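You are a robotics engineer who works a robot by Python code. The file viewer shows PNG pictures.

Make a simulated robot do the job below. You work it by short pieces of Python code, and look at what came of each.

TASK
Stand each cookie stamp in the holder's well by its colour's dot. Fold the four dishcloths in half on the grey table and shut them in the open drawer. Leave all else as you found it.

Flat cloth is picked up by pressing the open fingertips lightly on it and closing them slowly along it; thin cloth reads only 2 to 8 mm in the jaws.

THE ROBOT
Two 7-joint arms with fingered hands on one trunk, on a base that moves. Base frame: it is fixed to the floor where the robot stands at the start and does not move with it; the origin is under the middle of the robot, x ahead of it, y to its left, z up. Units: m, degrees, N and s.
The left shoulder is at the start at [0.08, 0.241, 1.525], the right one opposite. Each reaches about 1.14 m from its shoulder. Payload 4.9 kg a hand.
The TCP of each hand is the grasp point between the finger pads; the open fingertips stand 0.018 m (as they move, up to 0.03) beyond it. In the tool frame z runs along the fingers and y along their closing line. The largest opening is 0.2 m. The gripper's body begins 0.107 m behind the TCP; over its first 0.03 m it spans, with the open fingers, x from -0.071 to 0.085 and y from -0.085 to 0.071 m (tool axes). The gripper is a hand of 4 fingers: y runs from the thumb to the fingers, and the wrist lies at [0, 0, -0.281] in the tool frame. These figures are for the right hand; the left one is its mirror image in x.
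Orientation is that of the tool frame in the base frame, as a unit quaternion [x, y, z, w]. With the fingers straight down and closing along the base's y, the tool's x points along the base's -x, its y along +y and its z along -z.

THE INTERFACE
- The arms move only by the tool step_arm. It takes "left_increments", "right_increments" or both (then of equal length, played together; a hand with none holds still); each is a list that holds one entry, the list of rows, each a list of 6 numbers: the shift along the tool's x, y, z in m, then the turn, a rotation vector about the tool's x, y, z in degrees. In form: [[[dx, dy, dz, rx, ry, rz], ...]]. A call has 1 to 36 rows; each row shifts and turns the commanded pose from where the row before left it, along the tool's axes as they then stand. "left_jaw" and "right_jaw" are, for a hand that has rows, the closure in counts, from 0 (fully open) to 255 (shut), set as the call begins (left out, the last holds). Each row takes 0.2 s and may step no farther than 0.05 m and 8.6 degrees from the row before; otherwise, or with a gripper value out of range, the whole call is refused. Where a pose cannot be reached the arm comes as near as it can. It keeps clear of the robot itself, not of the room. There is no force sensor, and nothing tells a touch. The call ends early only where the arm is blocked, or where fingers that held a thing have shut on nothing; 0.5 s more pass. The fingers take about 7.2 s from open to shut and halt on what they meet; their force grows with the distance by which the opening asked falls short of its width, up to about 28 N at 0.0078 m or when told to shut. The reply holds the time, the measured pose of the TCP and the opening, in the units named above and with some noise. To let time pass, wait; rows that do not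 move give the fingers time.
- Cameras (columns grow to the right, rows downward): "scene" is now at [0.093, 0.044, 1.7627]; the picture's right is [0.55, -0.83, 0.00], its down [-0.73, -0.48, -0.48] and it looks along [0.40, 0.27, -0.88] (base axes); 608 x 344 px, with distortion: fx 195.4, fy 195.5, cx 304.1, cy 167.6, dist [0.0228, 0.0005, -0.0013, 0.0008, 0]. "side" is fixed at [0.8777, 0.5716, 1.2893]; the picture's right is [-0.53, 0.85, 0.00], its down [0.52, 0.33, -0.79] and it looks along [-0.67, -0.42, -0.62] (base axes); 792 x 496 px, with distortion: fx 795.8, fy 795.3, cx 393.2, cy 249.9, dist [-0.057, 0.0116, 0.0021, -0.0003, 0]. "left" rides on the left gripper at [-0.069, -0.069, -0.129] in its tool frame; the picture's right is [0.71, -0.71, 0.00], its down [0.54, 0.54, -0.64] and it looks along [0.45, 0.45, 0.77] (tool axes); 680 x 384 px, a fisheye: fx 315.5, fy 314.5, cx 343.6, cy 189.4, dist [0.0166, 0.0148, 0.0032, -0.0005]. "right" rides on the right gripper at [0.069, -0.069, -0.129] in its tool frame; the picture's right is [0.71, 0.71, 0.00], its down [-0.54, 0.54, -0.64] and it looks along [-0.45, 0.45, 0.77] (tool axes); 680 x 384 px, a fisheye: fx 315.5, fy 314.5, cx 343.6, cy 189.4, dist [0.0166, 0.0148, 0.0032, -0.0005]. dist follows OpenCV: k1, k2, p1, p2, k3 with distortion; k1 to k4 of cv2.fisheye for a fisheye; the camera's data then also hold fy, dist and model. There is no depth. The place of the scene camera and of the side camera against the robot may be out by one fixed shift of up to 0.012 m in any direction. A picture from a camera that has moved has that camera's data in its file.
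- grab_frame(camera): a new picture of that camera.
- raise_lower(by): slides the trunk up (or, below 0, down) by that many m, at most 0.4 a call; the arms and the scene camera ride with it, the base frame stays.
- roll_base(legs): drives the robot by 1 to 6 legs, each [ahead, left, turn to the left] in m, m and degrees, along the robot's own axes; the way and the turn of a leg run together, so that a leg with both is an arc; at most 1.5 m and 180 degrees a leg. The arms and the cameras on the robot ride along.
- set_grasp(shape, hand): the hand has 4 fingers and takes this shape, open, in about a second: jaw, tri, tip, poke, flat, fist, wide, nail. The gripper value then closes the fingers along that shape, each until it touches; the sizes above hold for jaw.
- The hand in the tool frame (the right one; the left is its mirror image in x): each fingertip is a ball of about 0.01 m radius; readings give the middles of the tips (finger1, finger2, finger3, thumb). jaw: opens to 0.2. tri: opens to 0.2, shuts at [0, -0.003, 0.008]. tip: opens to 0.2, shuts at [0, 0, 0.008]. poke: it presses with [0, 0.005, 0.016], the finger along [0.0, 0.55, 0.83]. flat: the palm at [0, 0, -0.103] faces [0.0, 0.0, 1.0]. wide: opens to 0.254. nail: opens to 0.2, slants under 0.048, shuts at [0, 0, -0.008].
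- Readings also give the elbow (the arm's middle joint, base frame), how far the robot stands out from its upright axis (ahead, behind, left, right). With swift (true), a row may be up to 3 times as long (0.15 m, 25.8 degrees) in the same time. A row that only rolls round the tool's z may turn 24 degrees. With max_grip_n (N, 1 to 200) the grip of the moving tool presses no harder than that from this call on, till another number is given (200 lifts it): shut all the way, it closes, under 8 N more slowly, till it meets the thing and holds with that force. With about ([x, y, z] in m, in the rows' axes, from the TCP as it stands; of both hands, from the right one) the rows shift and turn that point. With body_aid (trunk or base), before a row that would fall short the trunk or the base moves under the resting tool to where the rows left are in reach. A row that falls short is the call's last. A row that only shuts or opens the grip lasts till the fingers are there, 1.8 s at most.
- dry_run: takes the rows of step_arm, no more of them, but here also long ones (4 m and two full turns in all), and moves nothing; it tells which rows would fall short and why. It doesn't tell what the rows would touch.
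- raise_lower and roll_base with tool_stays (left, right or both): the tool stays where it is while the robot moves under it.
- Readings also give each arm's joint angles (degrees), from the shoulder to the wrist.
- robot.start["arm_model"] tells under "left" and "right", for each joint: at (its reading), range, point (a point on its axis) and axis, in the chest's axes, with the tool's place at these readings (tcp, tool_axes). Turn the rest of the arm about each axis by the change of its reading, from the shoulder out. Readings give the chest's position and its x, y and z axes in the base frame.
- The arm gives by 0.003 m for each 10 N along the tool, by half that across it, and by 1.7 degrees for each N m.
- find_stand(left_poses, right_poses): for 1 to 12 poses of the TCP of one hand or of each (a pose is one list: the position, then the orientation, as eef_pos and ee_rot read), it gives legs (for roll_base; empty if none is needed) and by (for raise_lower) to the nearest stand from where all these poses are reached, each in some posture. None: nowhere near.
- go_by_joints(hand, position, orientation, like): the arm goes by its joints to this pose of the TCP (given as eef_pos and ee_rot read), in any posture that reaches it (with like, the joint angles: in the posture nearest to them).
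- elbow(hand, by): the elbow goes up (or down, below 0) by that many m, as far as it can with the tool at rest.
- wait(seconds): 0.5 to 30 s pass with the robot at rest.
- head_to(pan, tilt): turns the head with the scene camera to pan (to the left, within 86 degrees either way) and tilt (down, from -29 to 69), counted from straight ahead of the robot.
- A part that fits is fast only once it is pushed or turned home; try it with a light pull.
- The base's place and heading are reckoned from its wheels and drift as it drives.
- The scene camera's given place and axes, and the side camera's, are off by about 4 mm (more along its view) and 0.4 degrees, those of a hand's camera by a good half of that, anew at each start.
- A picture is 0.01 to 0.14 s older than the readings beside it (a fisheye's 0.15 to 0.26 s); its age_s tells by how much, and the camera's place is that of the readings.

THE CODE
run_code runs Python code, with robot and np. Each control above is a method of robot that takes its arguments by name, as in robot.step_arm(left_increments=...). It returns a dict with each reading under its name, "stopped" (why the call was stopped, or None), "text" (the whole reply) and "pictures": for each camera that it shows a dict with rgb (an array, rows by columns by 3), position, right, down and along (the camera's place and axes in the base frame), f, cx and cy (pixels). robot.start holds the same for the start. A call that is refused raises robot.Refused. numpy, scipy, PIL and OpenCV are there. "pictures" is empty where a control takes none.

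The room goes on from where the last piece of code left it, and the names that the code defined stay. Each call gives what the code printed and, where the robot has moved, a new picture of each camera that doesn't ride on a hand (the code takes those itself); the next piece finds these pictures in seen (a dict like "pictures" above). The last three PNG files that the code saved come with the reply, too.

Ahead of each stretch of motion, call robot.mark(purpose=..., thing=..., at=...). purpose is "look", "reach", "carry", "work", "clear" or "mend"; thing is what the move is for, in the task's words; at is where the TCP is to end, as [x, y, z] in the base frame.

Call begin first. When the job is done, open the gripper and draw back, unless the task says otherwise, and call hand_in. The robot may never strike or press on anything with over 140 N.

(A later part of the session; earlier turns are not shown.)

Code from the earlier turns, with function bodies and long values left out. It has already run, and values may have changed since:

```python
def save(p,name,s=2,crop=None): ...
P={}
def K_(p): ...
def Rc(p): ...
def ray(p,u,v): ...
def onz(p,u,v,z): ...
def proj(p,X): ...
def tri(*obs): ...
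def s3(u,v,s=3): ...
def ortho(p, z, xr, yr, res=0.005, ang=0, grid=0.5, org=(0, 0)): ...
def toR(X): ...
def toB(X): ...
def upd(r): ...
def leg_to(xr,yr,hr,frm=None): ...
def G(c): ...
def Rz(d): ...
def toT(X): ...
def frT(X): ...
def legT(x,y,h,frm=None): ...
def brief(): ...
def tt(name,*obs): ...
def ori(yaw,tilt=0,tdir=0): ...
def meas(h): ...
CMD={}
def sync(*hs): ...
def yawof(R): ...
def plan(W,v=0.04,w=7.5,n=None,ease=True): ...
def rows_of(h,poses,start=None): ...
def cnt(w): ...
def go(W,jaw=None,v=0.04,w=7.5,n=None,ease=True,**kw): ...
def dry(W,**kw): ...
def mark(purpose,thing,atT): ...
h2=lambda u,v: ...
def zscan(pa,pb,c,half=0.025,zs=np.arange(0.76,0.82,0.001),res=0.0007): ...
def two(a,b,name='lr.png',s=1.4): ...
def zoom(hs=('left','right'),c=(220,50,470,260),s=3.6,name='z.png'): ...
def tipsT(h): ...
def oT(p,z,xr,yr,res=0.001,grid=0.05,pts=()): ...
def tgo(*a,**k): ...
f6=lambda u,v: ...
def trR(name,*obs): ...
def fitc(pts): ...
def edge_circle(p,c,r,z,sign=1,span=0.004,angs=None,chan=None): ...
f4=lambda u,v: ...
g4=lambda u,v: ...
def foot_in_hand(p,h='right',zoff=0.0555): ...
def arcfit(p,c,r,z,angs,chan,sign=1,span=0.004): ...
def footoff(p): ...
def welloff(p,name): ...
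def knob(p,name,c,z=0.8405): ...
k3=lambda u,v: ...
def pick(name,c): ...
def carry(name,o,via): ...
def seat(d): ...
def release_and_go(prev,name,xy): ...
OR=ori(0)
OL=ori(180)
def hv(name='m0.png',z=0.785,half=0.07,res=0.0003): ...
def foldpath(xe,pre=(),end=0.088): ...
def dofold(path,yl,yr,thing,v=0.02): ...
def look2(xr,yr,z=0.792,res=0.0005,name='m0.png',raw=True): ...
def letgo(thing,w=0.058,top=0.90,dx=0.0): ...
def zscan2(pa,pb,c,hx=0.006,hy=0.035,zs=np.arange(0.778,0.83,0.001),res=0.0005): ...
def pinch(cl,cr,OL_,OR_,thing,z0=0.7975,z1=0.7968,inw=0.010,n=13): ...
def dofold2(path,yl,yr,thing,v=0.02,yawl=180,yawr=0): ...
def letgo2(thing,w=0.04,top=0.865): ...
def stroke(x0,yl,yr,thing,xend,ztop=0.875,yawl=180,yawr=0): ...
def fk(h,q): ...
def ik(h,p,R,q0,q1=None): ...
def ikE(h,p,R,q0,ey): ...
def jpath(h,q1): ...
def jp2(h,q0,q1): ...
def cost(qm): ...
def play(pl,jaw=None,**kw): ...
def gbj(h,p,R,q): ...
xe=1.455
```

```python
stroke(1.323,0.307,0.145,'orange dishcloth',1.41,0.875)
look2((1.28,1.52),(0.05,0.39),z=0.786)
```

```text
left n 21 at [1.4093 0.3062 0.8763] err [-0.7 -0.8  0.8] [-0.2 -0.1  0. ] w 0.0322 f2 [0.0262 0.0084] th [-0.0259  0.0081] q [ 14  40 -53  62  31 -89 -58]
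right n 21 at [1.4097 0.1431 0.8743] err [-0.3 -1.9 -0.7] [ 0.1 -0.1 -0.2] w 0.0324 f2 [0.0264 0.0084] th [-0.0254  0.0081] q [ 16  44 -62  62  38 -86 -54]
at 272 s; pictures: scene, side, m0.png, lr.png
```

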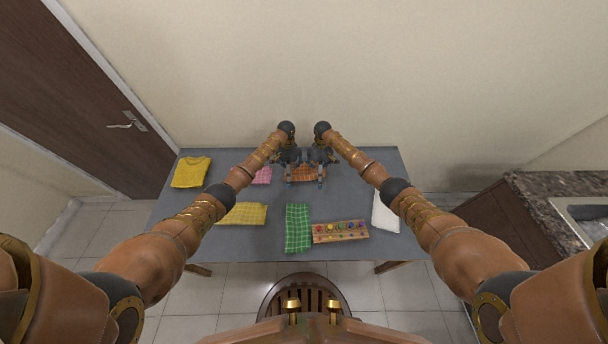

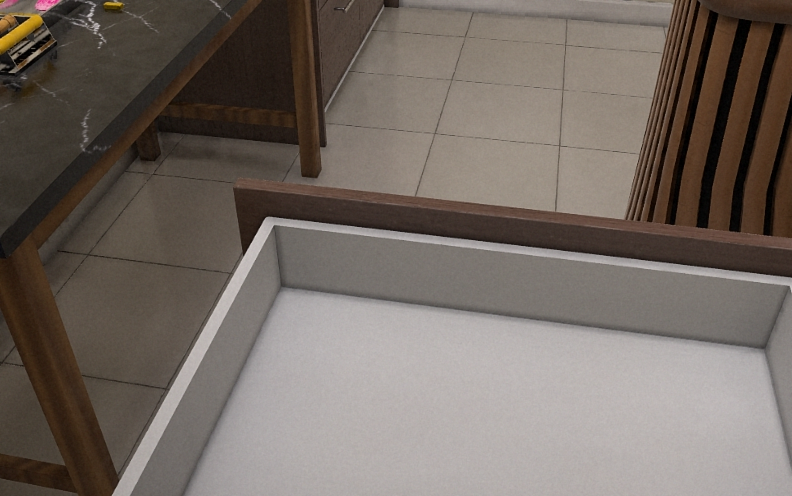

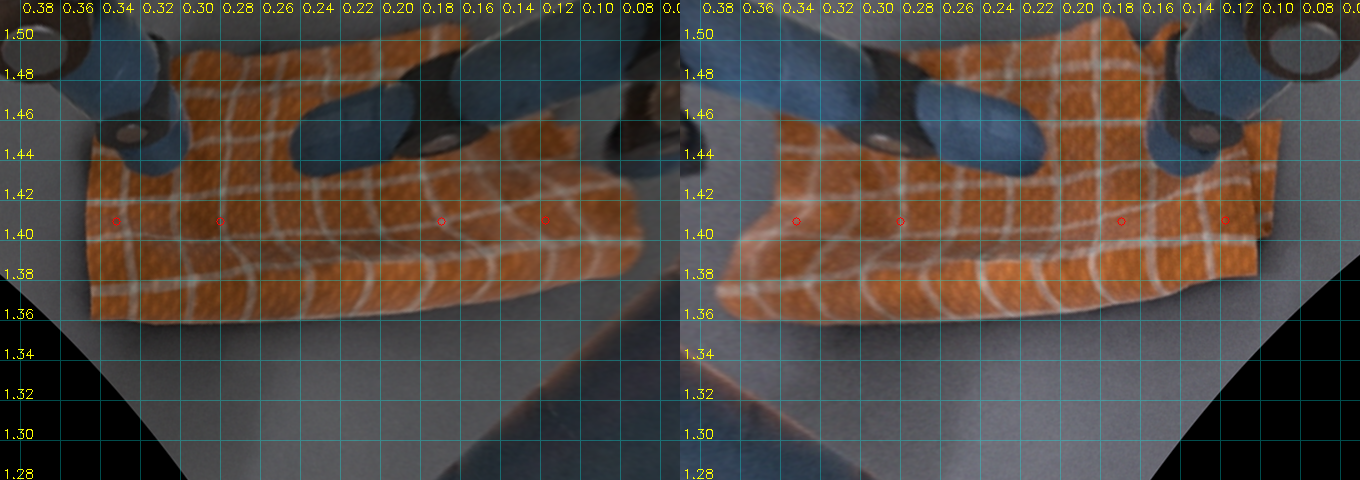

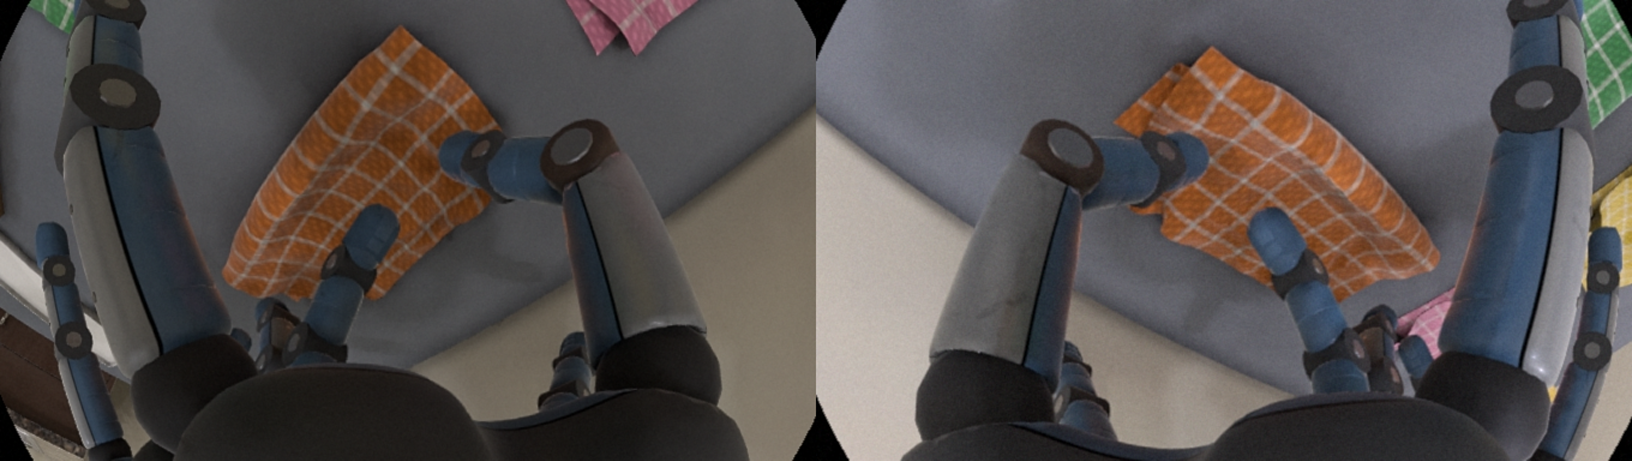

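```python
mark('mend','fold the orange dishcloth',[1.39,0.145,0.802])
pa=[(1.452,0.83),(1.455,0.8015),(1.39,0.8015)]
tgo({'left':[([x,0.306,z-0.0008],OL) for x,z in pa],'right':[([x,0.145,z+0.0005],OR) for x,z in pa]},v=[0.02,0.008,0.006])
look2((1.28,1.52),(0.05,0.39),z=0.786)
```

```text
left n 20 at [1.3898 0.3059 0.801 ] err [-0.2 -0.1  0.3] [-0.2  0.   0. ] w 0.0324 f2 [0.0262 0.0084] th [-0.0259  0.0081] q [ 11  38 -52  55  29 -81 -60]
right n 20 at [1.3897 0.1439 0.8011] err [-0.3 -1.1 -0.9] [ 0.1 -0.1 -0.2] w 0.0334 f2 [0.0264 0.0084] th [-0.0254  0.0081] q [ 14  41 -64  55  36 -78 -56]
at 277 s; pictures: scene, side, m0.png, lr.png
```

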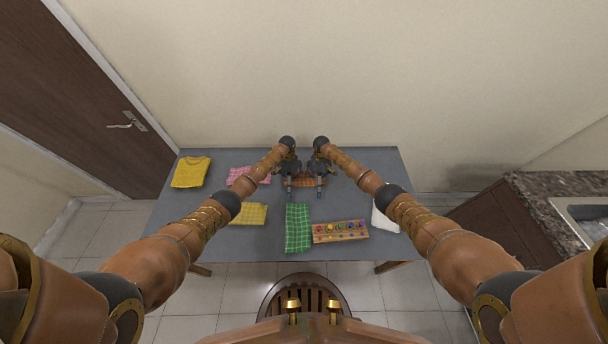

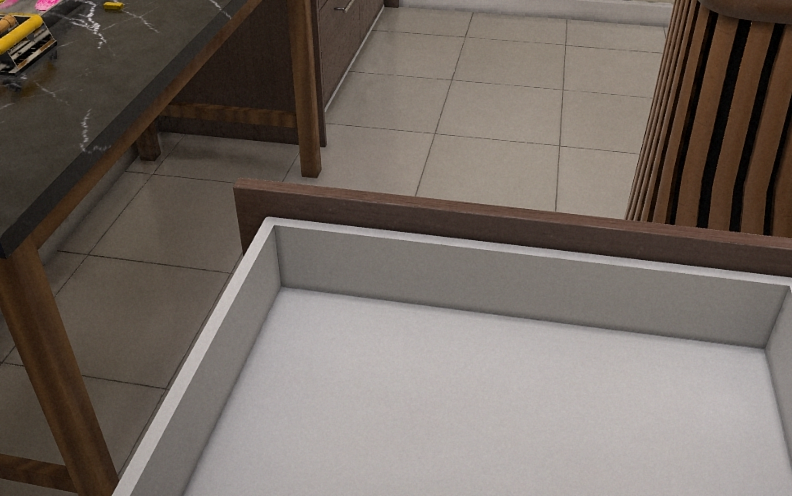

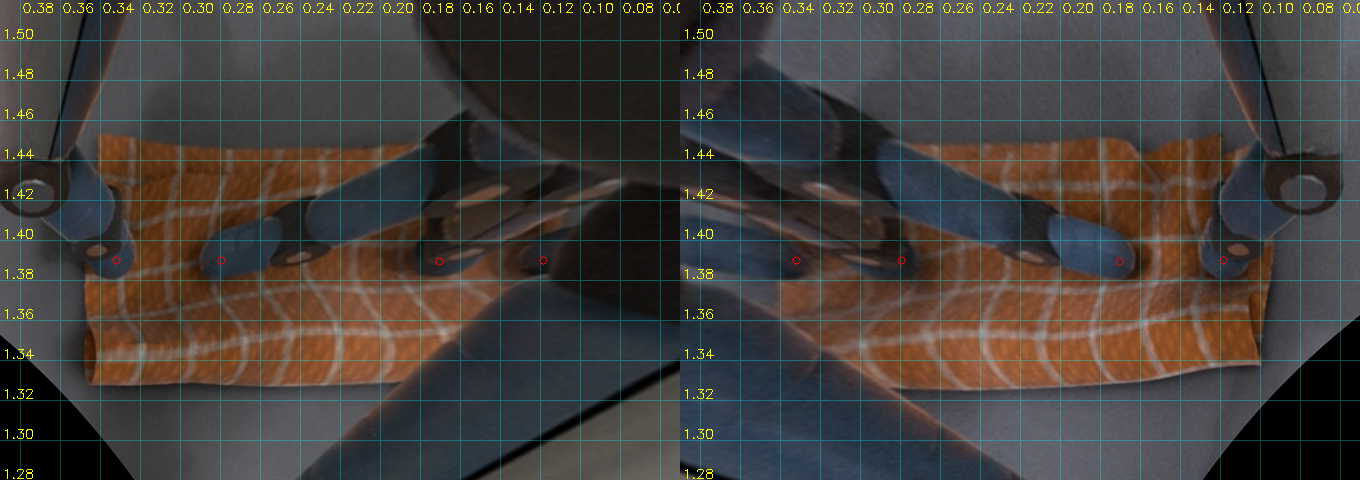

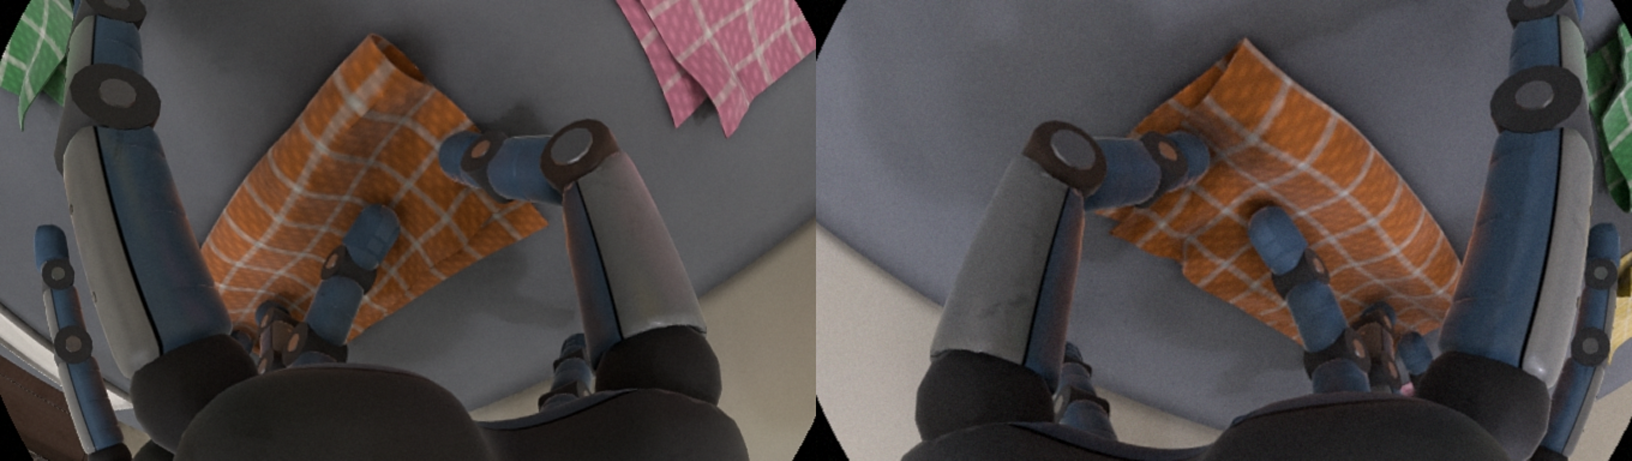

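```python
tgo({'left':[([1.408,0.306,0.8007],OL),([1.41,0.309,0.825],OL)],'right':[([1.394,0.145,0.802],OR),([1.396,0.141,0.825],OR)]},v=[0.006,0.012])
mark('reach','orange dishcloth',[1.435,0.125,0.80])
go({'left':[([1.415,0.318,0.85],OL),([1.42,0.318,0.86],OL)],'right':[([1.41,0.125,0.85],OR),([1.42,0.125,0.86],OR)]},n=5,jaw={'left':0.058,'right':0.058})
look2((1.28,1.52),(0.05,0.39),z=0.786)
P['allfold']=G('scene')
```

```text
left n 7 at [1.4101 0.3086 0.8252] err [ 0.1 -0.4  0.2] [-0.2  0.   0. ] w 0.0324 f2 [0.0262 0.0084] th [-0.0259  0.0081] q [ 10  40 -51  54  30 -82 -61]
right n 7 at [1.3965 0.1397 0.8237] err [ 0.5 -1.3 -1.3] [ 0.   0.  -0.2] w 0.0317 f2 [0.0264 0.0084] th [-0.0254  0.0081] q [ 16  42 -63  58  37 -81 -56]
left n 5 at [1.42   0.3175 0.8604] err [-0.  -0.5  0.4] [-0.2  0.   0. ] w 0.0574 f2 [0.0386 0.0081] th [-0.0397  0.0087] q [ 13  42 -53  58  32 -86 -61]
right n 5 at [1.4201 0.1241 0.8587] err [ 0.1 -0.9 -1.3] [ 0.   0.  -0.2] w 0.0574 f2 [0.039  0.0076] th [-0.0392  0.0087] q [ 16  44 -62  58  38 -84 -57]
at 280 s; pictures: scene, side, m0.png, lr.png
```

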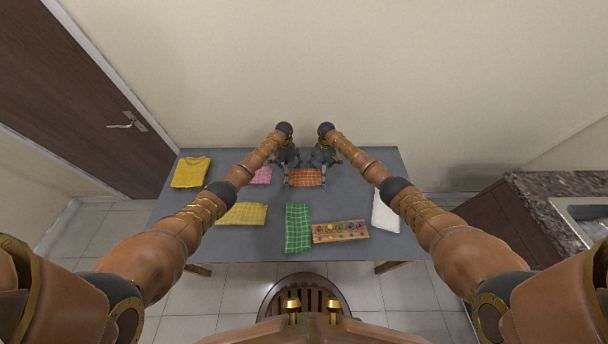

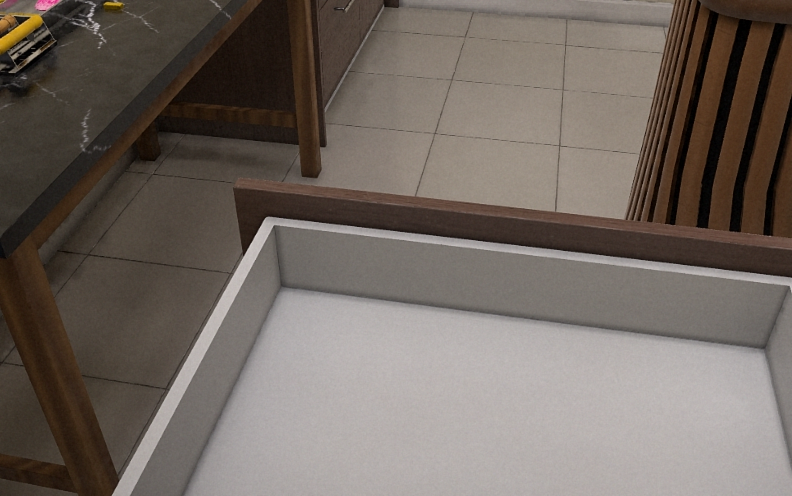

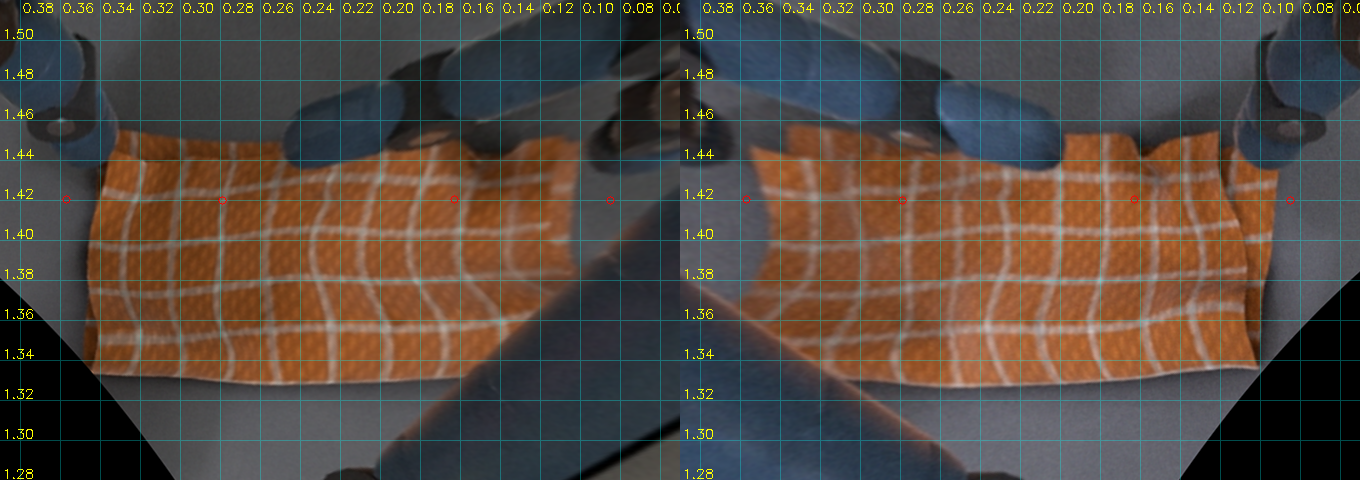

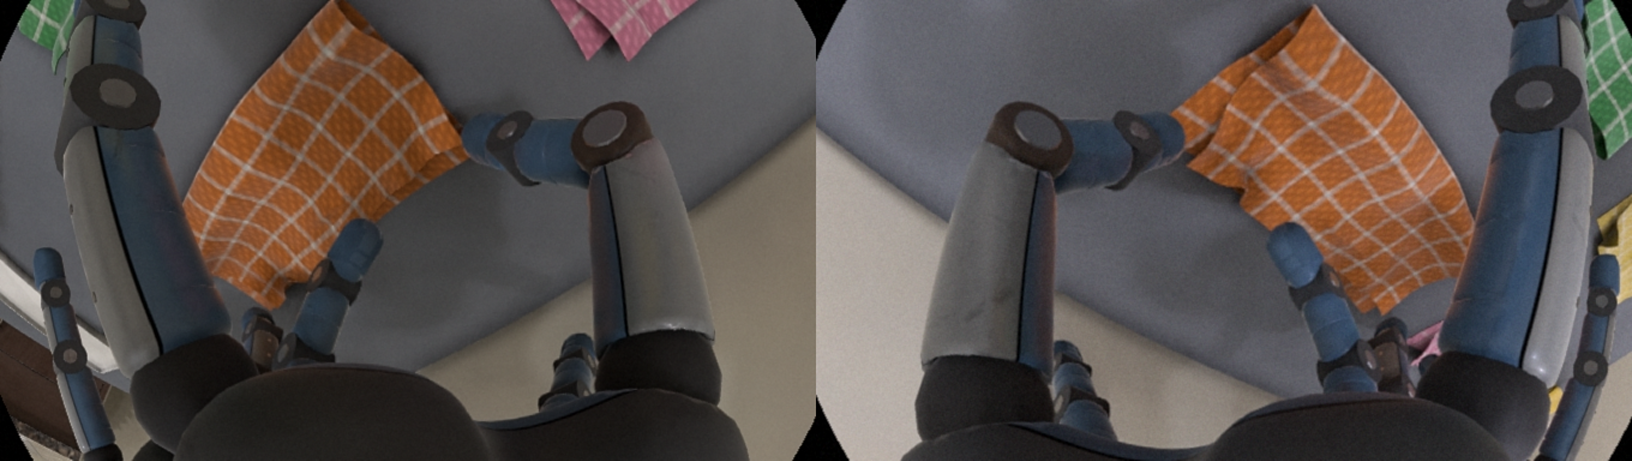

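```python
pinch((1.430,0.3155),(1.434,0.121),OL,OR,'orange dishcloth',z0=0.7975,z1=0.7968)
two(P['last_left'],P['last_right'],s=1.2)
```

```text
left n 7 at [1.4302 0.3144 0.7996] err [ 0.2 -1.1  2.1] [-0.5 -0.1  0. ] w 0.0583 f2 [0.0367 0.007 ] th [-0.0397  0.0087] q [  6  44 -50  41  34 -75 -64]
right n 7 at [1.4354 0.1213 0.7995] err [1.4 0.3 2. ] [ 0.4 -0.2 -0.2] w 0.0588 f2 [0.0379 0.0075] th [-0.0392  0.0087] q [  8  46 -59  40  40 -73 -63]
left n 13 at [1.4305 0.3043 0.7969] err [ 0.3 -1.2  0.1] [0. 0. 0.] w 0.0178 f2 [0.0248 0.0045] th [0.0055 0.0025] q [  4  45 -50  39  34 -74 -64]
right n 13 at [1.4359 0.1277 0.7982] err [ 2.1 -3.3  1.4] [ 0.1 -0.1 -0.2] w 0.0149 f2 [0.0276 0.0063] th [0.0075 0.0038] q [  7  47 -58  39  40 -73 -62]
at 287 s; pictures: scene, side, z.png, lr.png
```

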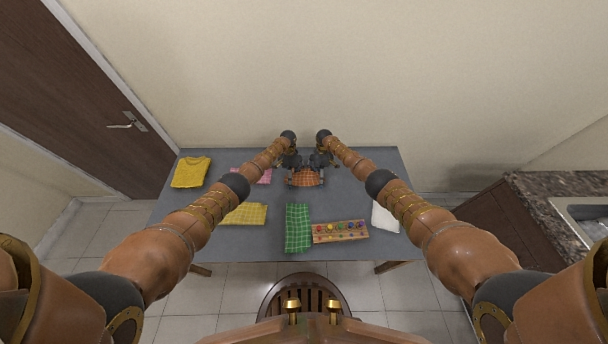

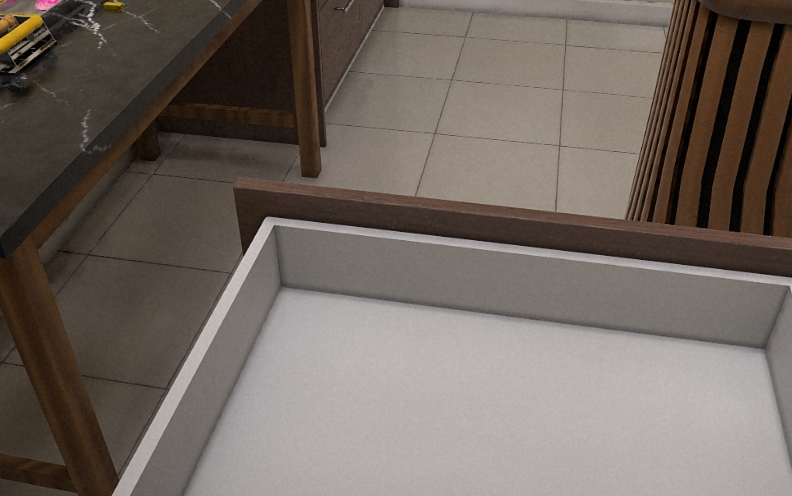

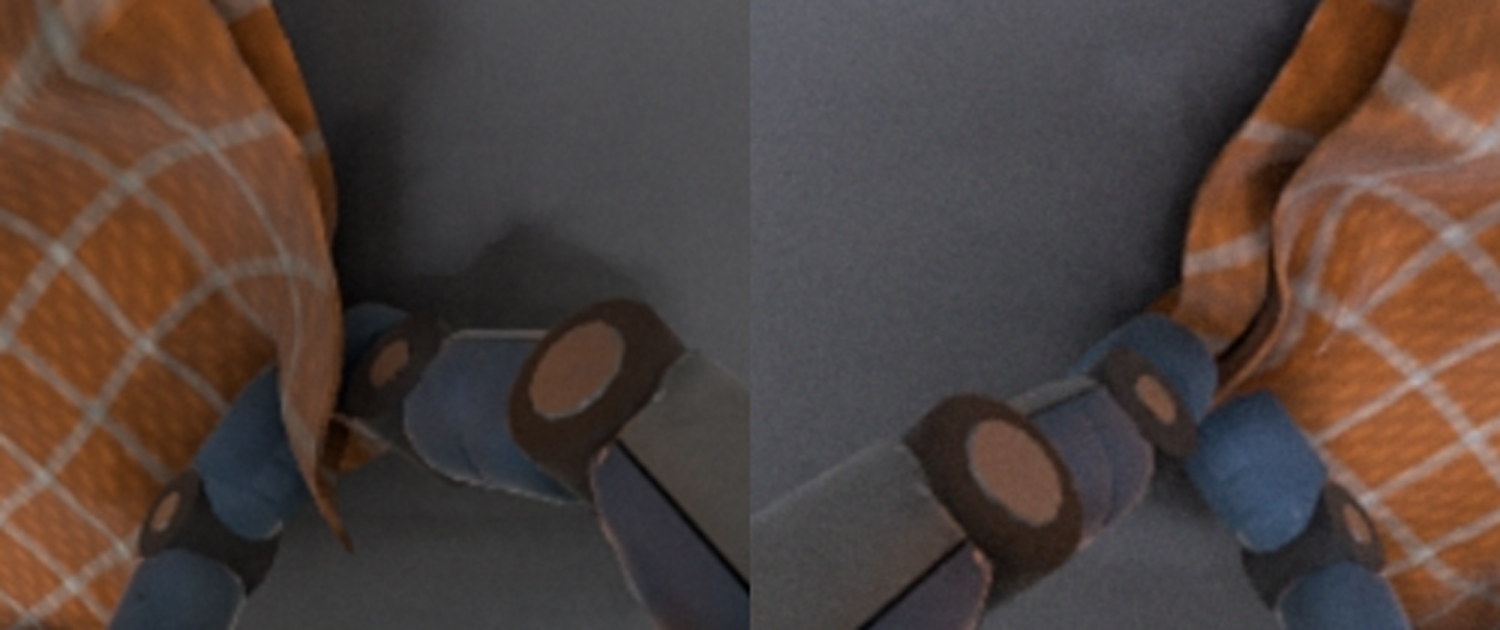

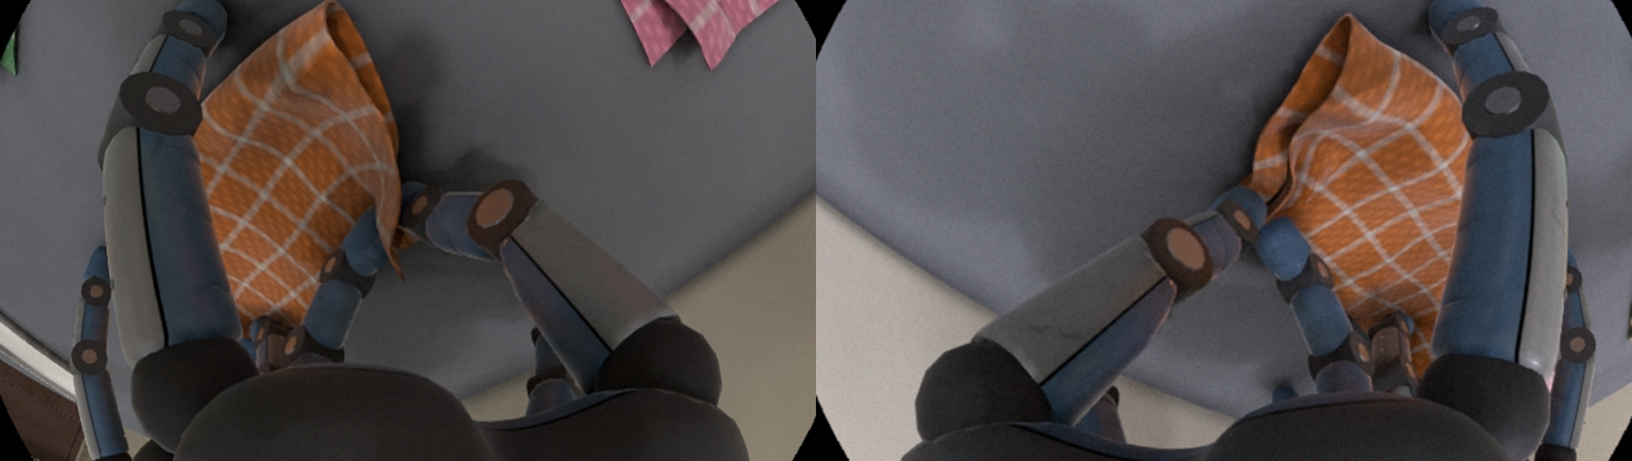

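```python
brief()
```

```text
left T [1.4305 0.3043 0.7969] w 0.0178 tip q [3.9, 44.7, -50.4, 39.2, 34.0, -74.2, -63.8] elbT [1.07 0.45 1.23]
right T [1.4359 0.1277 0.7982] w 0.0149 tip q [7.2, 46.7, -58.5, 39.1, 40.4, -72.7, -62.5] elbT [ 1.08 -0.03  1.23]
base T [0.653 0.221] 0.3 chest z 1.5242 t 286.9
at 287 s; pictures: none, as the robot has not moved
```

```python
sc=G('scene'); sd=G('side'); save(sc,'a.png',2); save(sd,'b.png',1.5); two(G('left'),G('right'),s=1.2)
```

```text
at 287 s; pictures: a.png, b.png, lr.png
```

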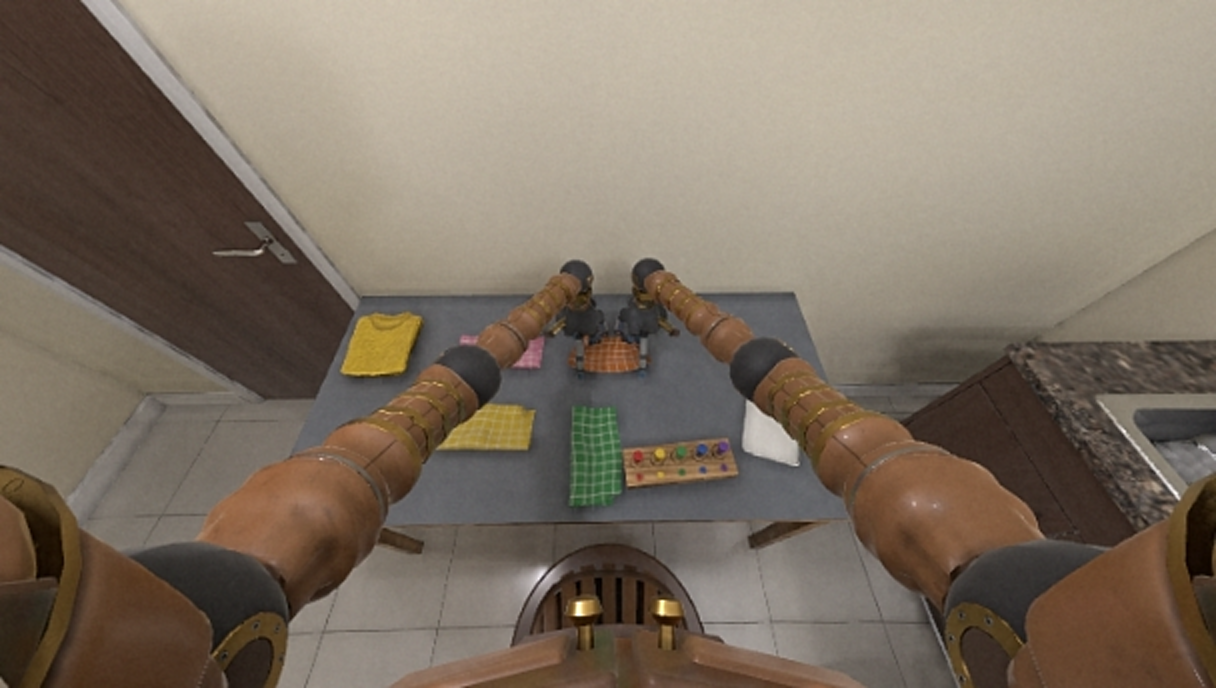

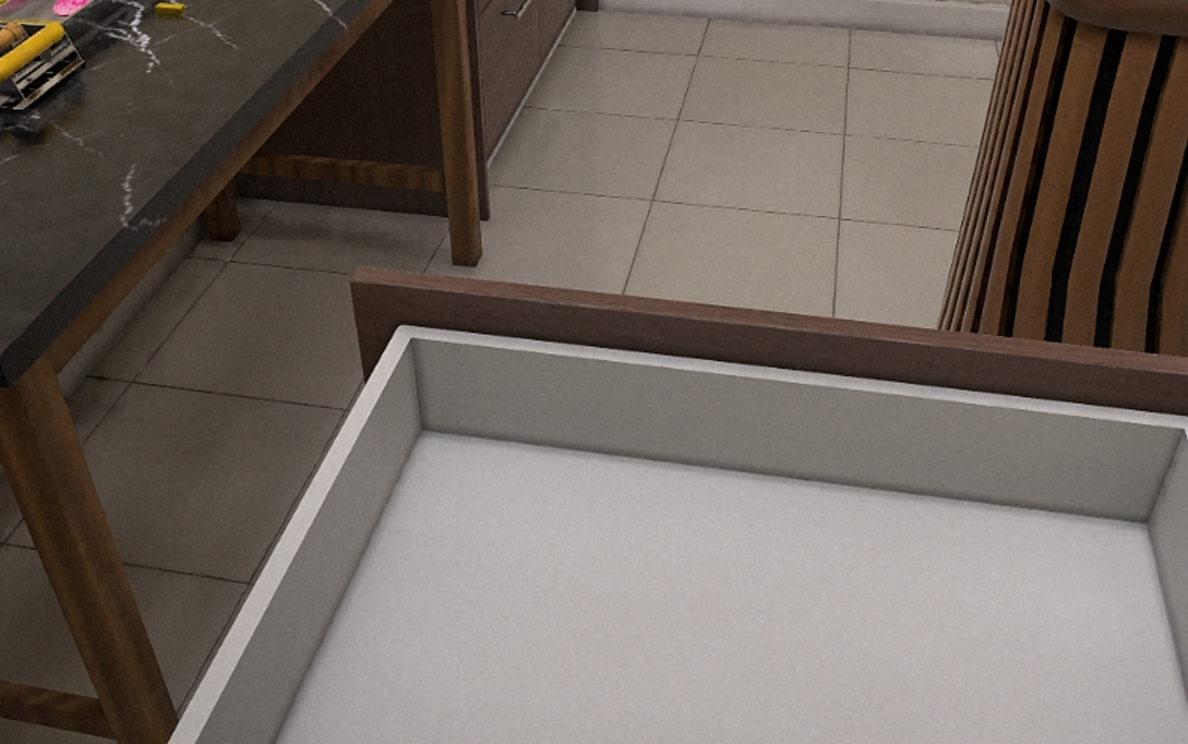

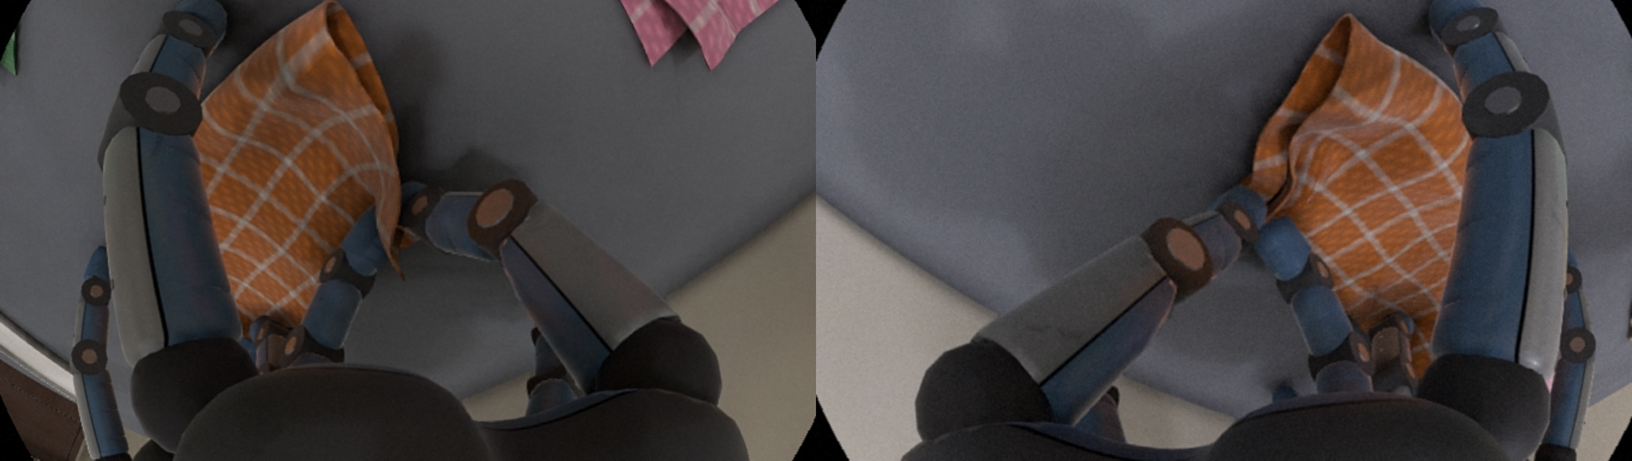

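```python
print(CMD['left'][0],CMD['right'][0])
pl,pr=CMD['left'][0].copy(),CMD['right'][0].copy()
mark('carry','orange dishcloth',[1.41,0.128,0.865])
tgo({'left':[([1.428,pl[1],0.82],OL),([1.41,pl[1],0.865],OL)],'right':[([1.43,pr[1],0.82],OR),([1.41,pr[1],0.865],OR)]},v=[0.01,0.018])
two(G('left'),G('right'),s=1.2); save(G('scene'),'a.png',6,(250,120,360,220))
```

```text
[1.4302 0.3055 0.7968] [1.4338 0.131  0.7968]
left n 7 at [1.4097 0.3048 0.8646] err [-0.3 -0.7 -0.4] [ 0.1 -0.1  0. ] w 0.0178 f2 [0.0248 0.0045] th [0.0055 0.0025] q [ 12  40 -52  60  30 -88 -59]
right n 7 at [1.4102 0.13   0.863 ] err [ 0.2 -1.  -2. ] [ 0.1 -0.1 -0.2] w 0.0149 f2 [0.0276 0.0063] th [0.0075 0.0038] q [ 17  43 -63  61  38 -85 -56]
at 289 s; pictures: scene, side, lr.png, a.png
```

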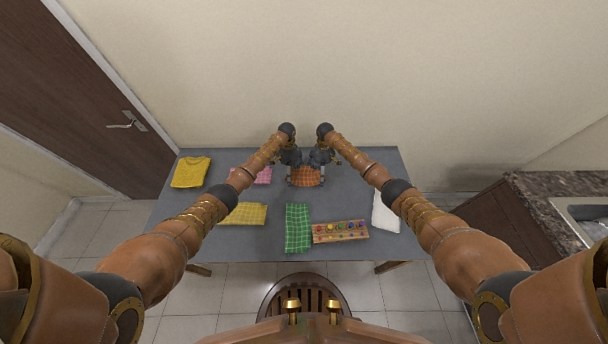

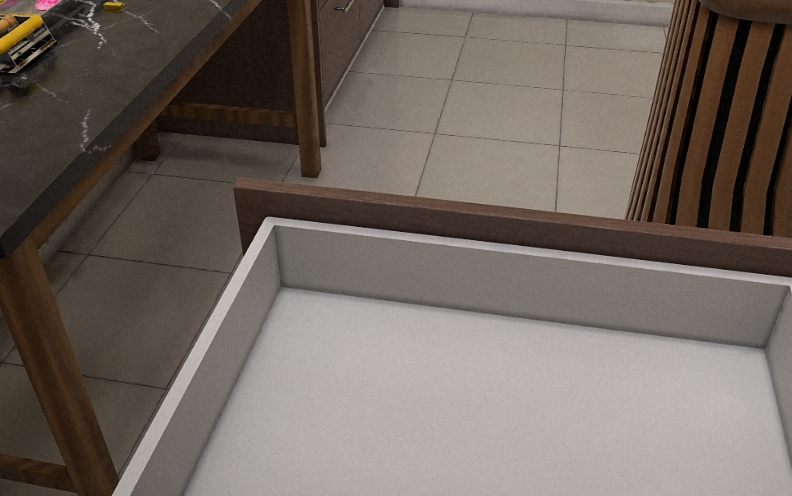

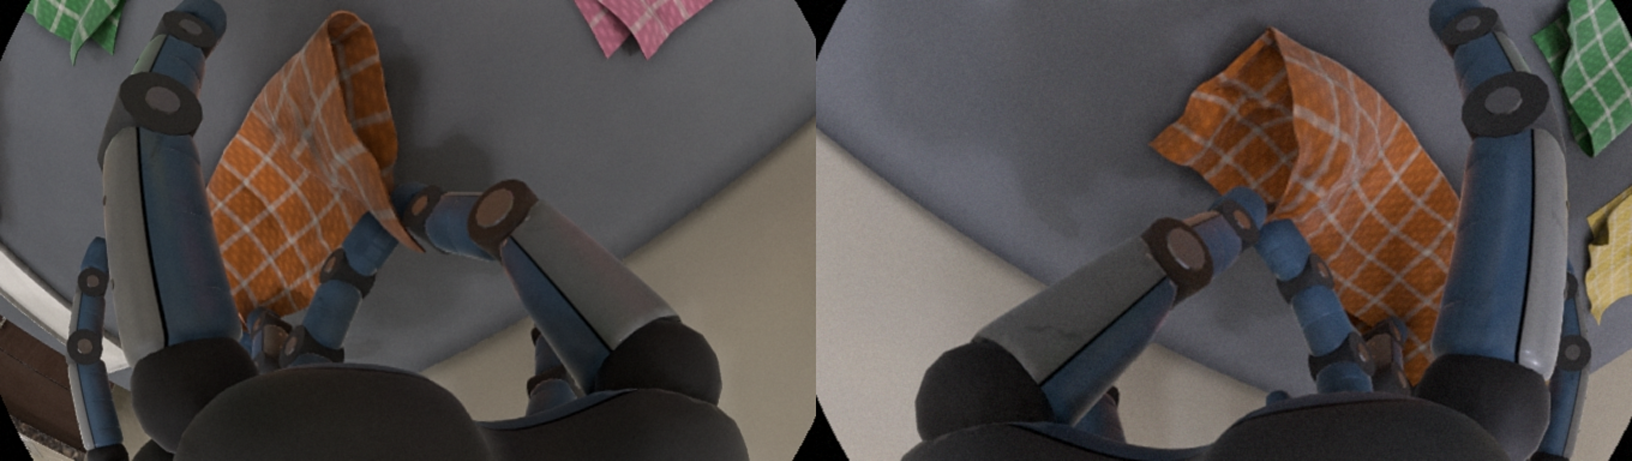

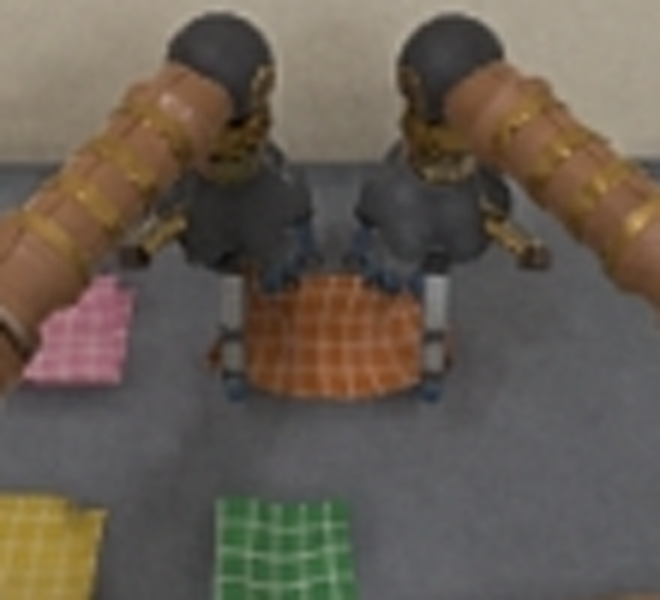

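```python
look2((1.25,1.52),(0.02,0.40),z=0.785,res=0.0005,raw=False)
save(P['last_right'],'a.png',3.2,(230,0,560,330)); save(P['last_left'],'b.png',3.2,(120,0,450,330))
```

```text
at 289 s; pictures: m0.png, a.png, b.png
```

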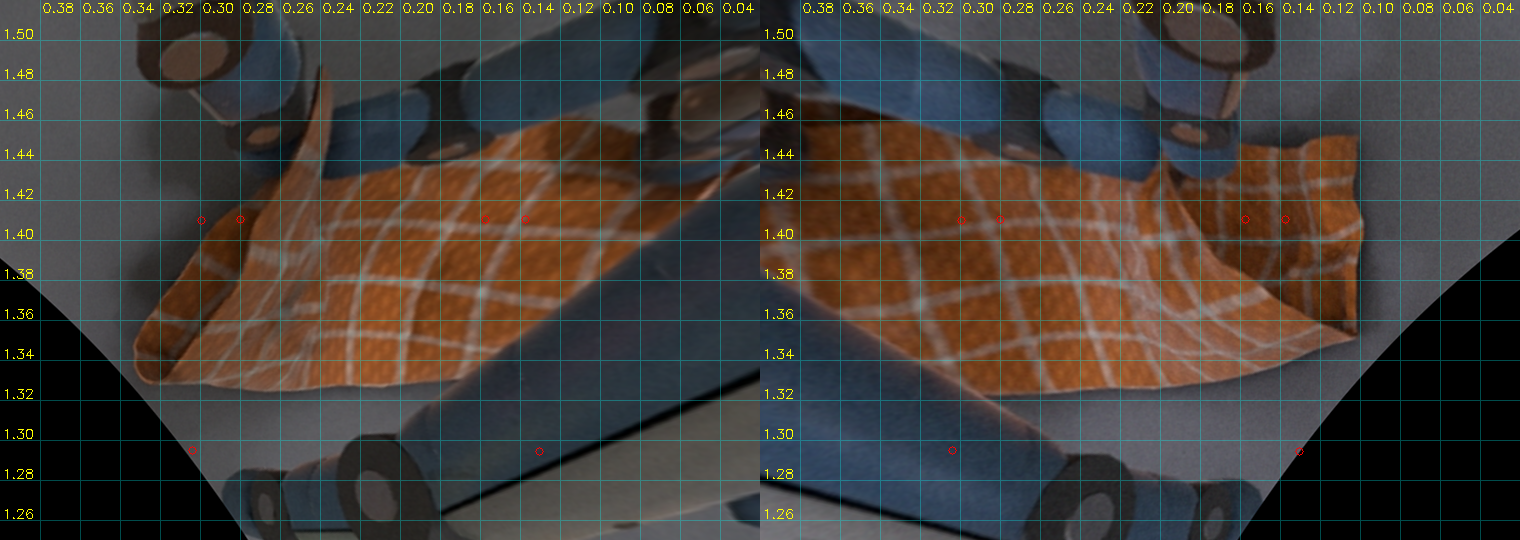

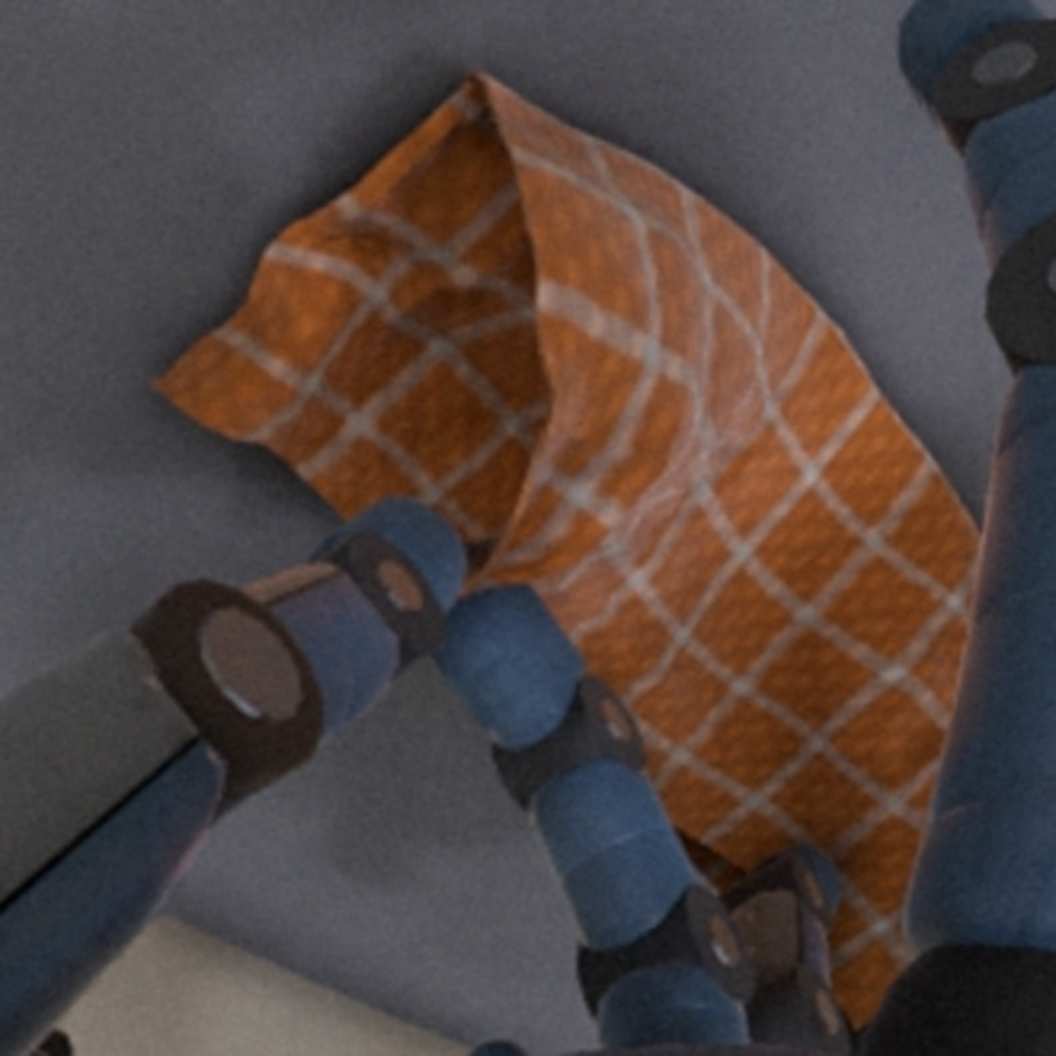

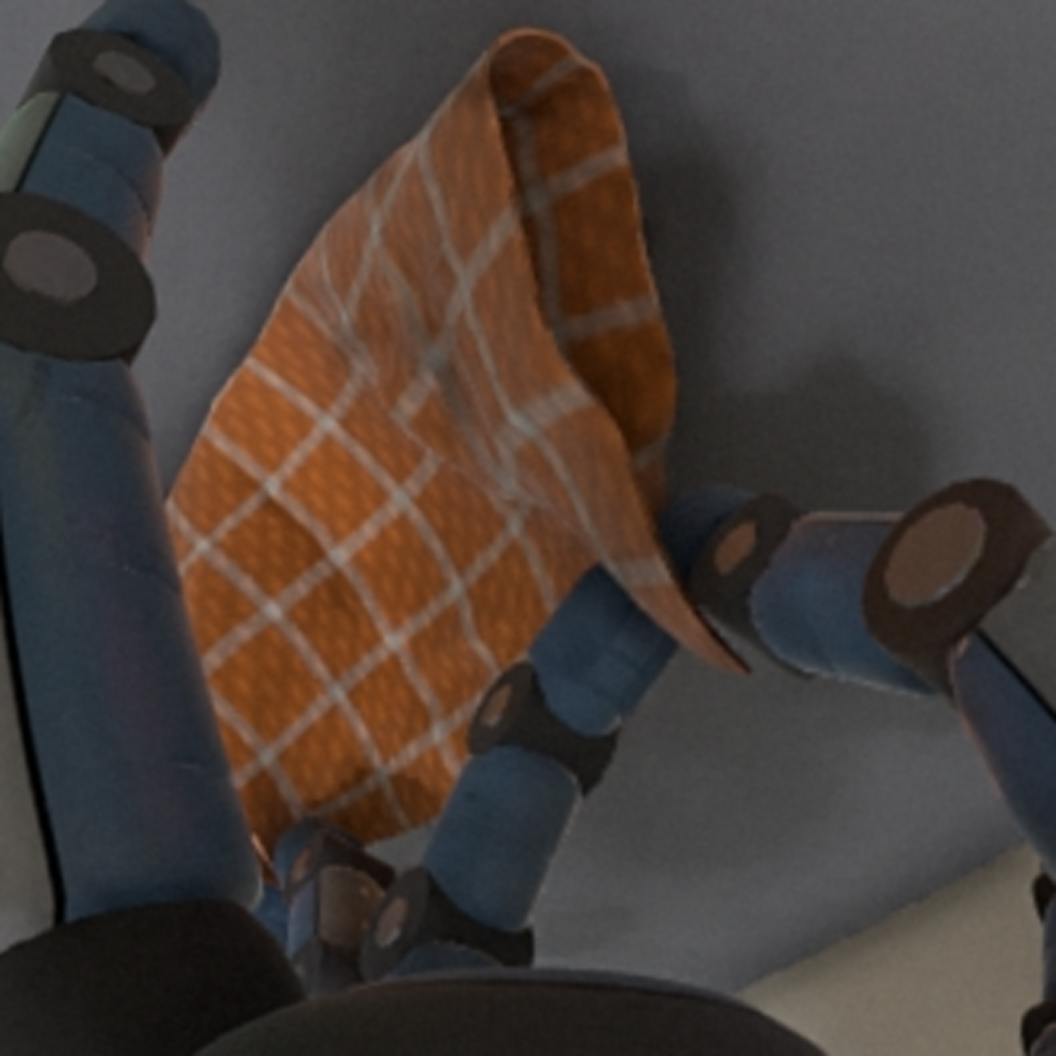

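```python
sync('right')
mark('mend','orange dishcloth',[1.437,0.112,0.835])
tgo({'left':[([1.428,0.305,0.83],OL),([1.431,0.305,0.805],OL)],'right':[([1.432,0.126,0.83],OR),([1.437,0.122,0.806],OR)]},v=[0.016,0.010])
tgo({'right':[([1.437,0.117,0.814],OR),([1.432,0.113,0.835],OR)]},v=[0.003,0.008],jaw={'right':0.066})
look2((1.25,1.52),(0.02,0.40),z=0.788,res=0.0005,raw=False)
save(P['last_right'],'a.png',3.2,(230,0,560,330))
```

```text
left n 7 at [1.4312 0.3046 0.8055] err [ 0.2 -0.4  0.5] [ 0.1 -0.1  0. ] w 0.0178 f2 [0.0248 0.0045] th [0.0055 0.0025] q [  5  44 -50  42  33 -76 -63]
right n 7 at [1.4372 0.1212 0.8064] err [ 0.2 -0.8  0.4] [-0.1  0.1  0.3] w 0.0149 f2 [0.0276 0.0063] th [0.0075 0.0038] q [  9  47 -60  42  40 -74 -63]
right n 8 at [1.4315 0.1128 0.8355] err [-0.5 -0.2  0.5] [0.1 0.1 0.4] w 0.0655 f2 [0.0432 0.0088] th [-0.0427  0.0081] q [ 14  45 -60  51  39 -80 -61]
at 294 s; pictures: scene, side, m0.png, a.png
```

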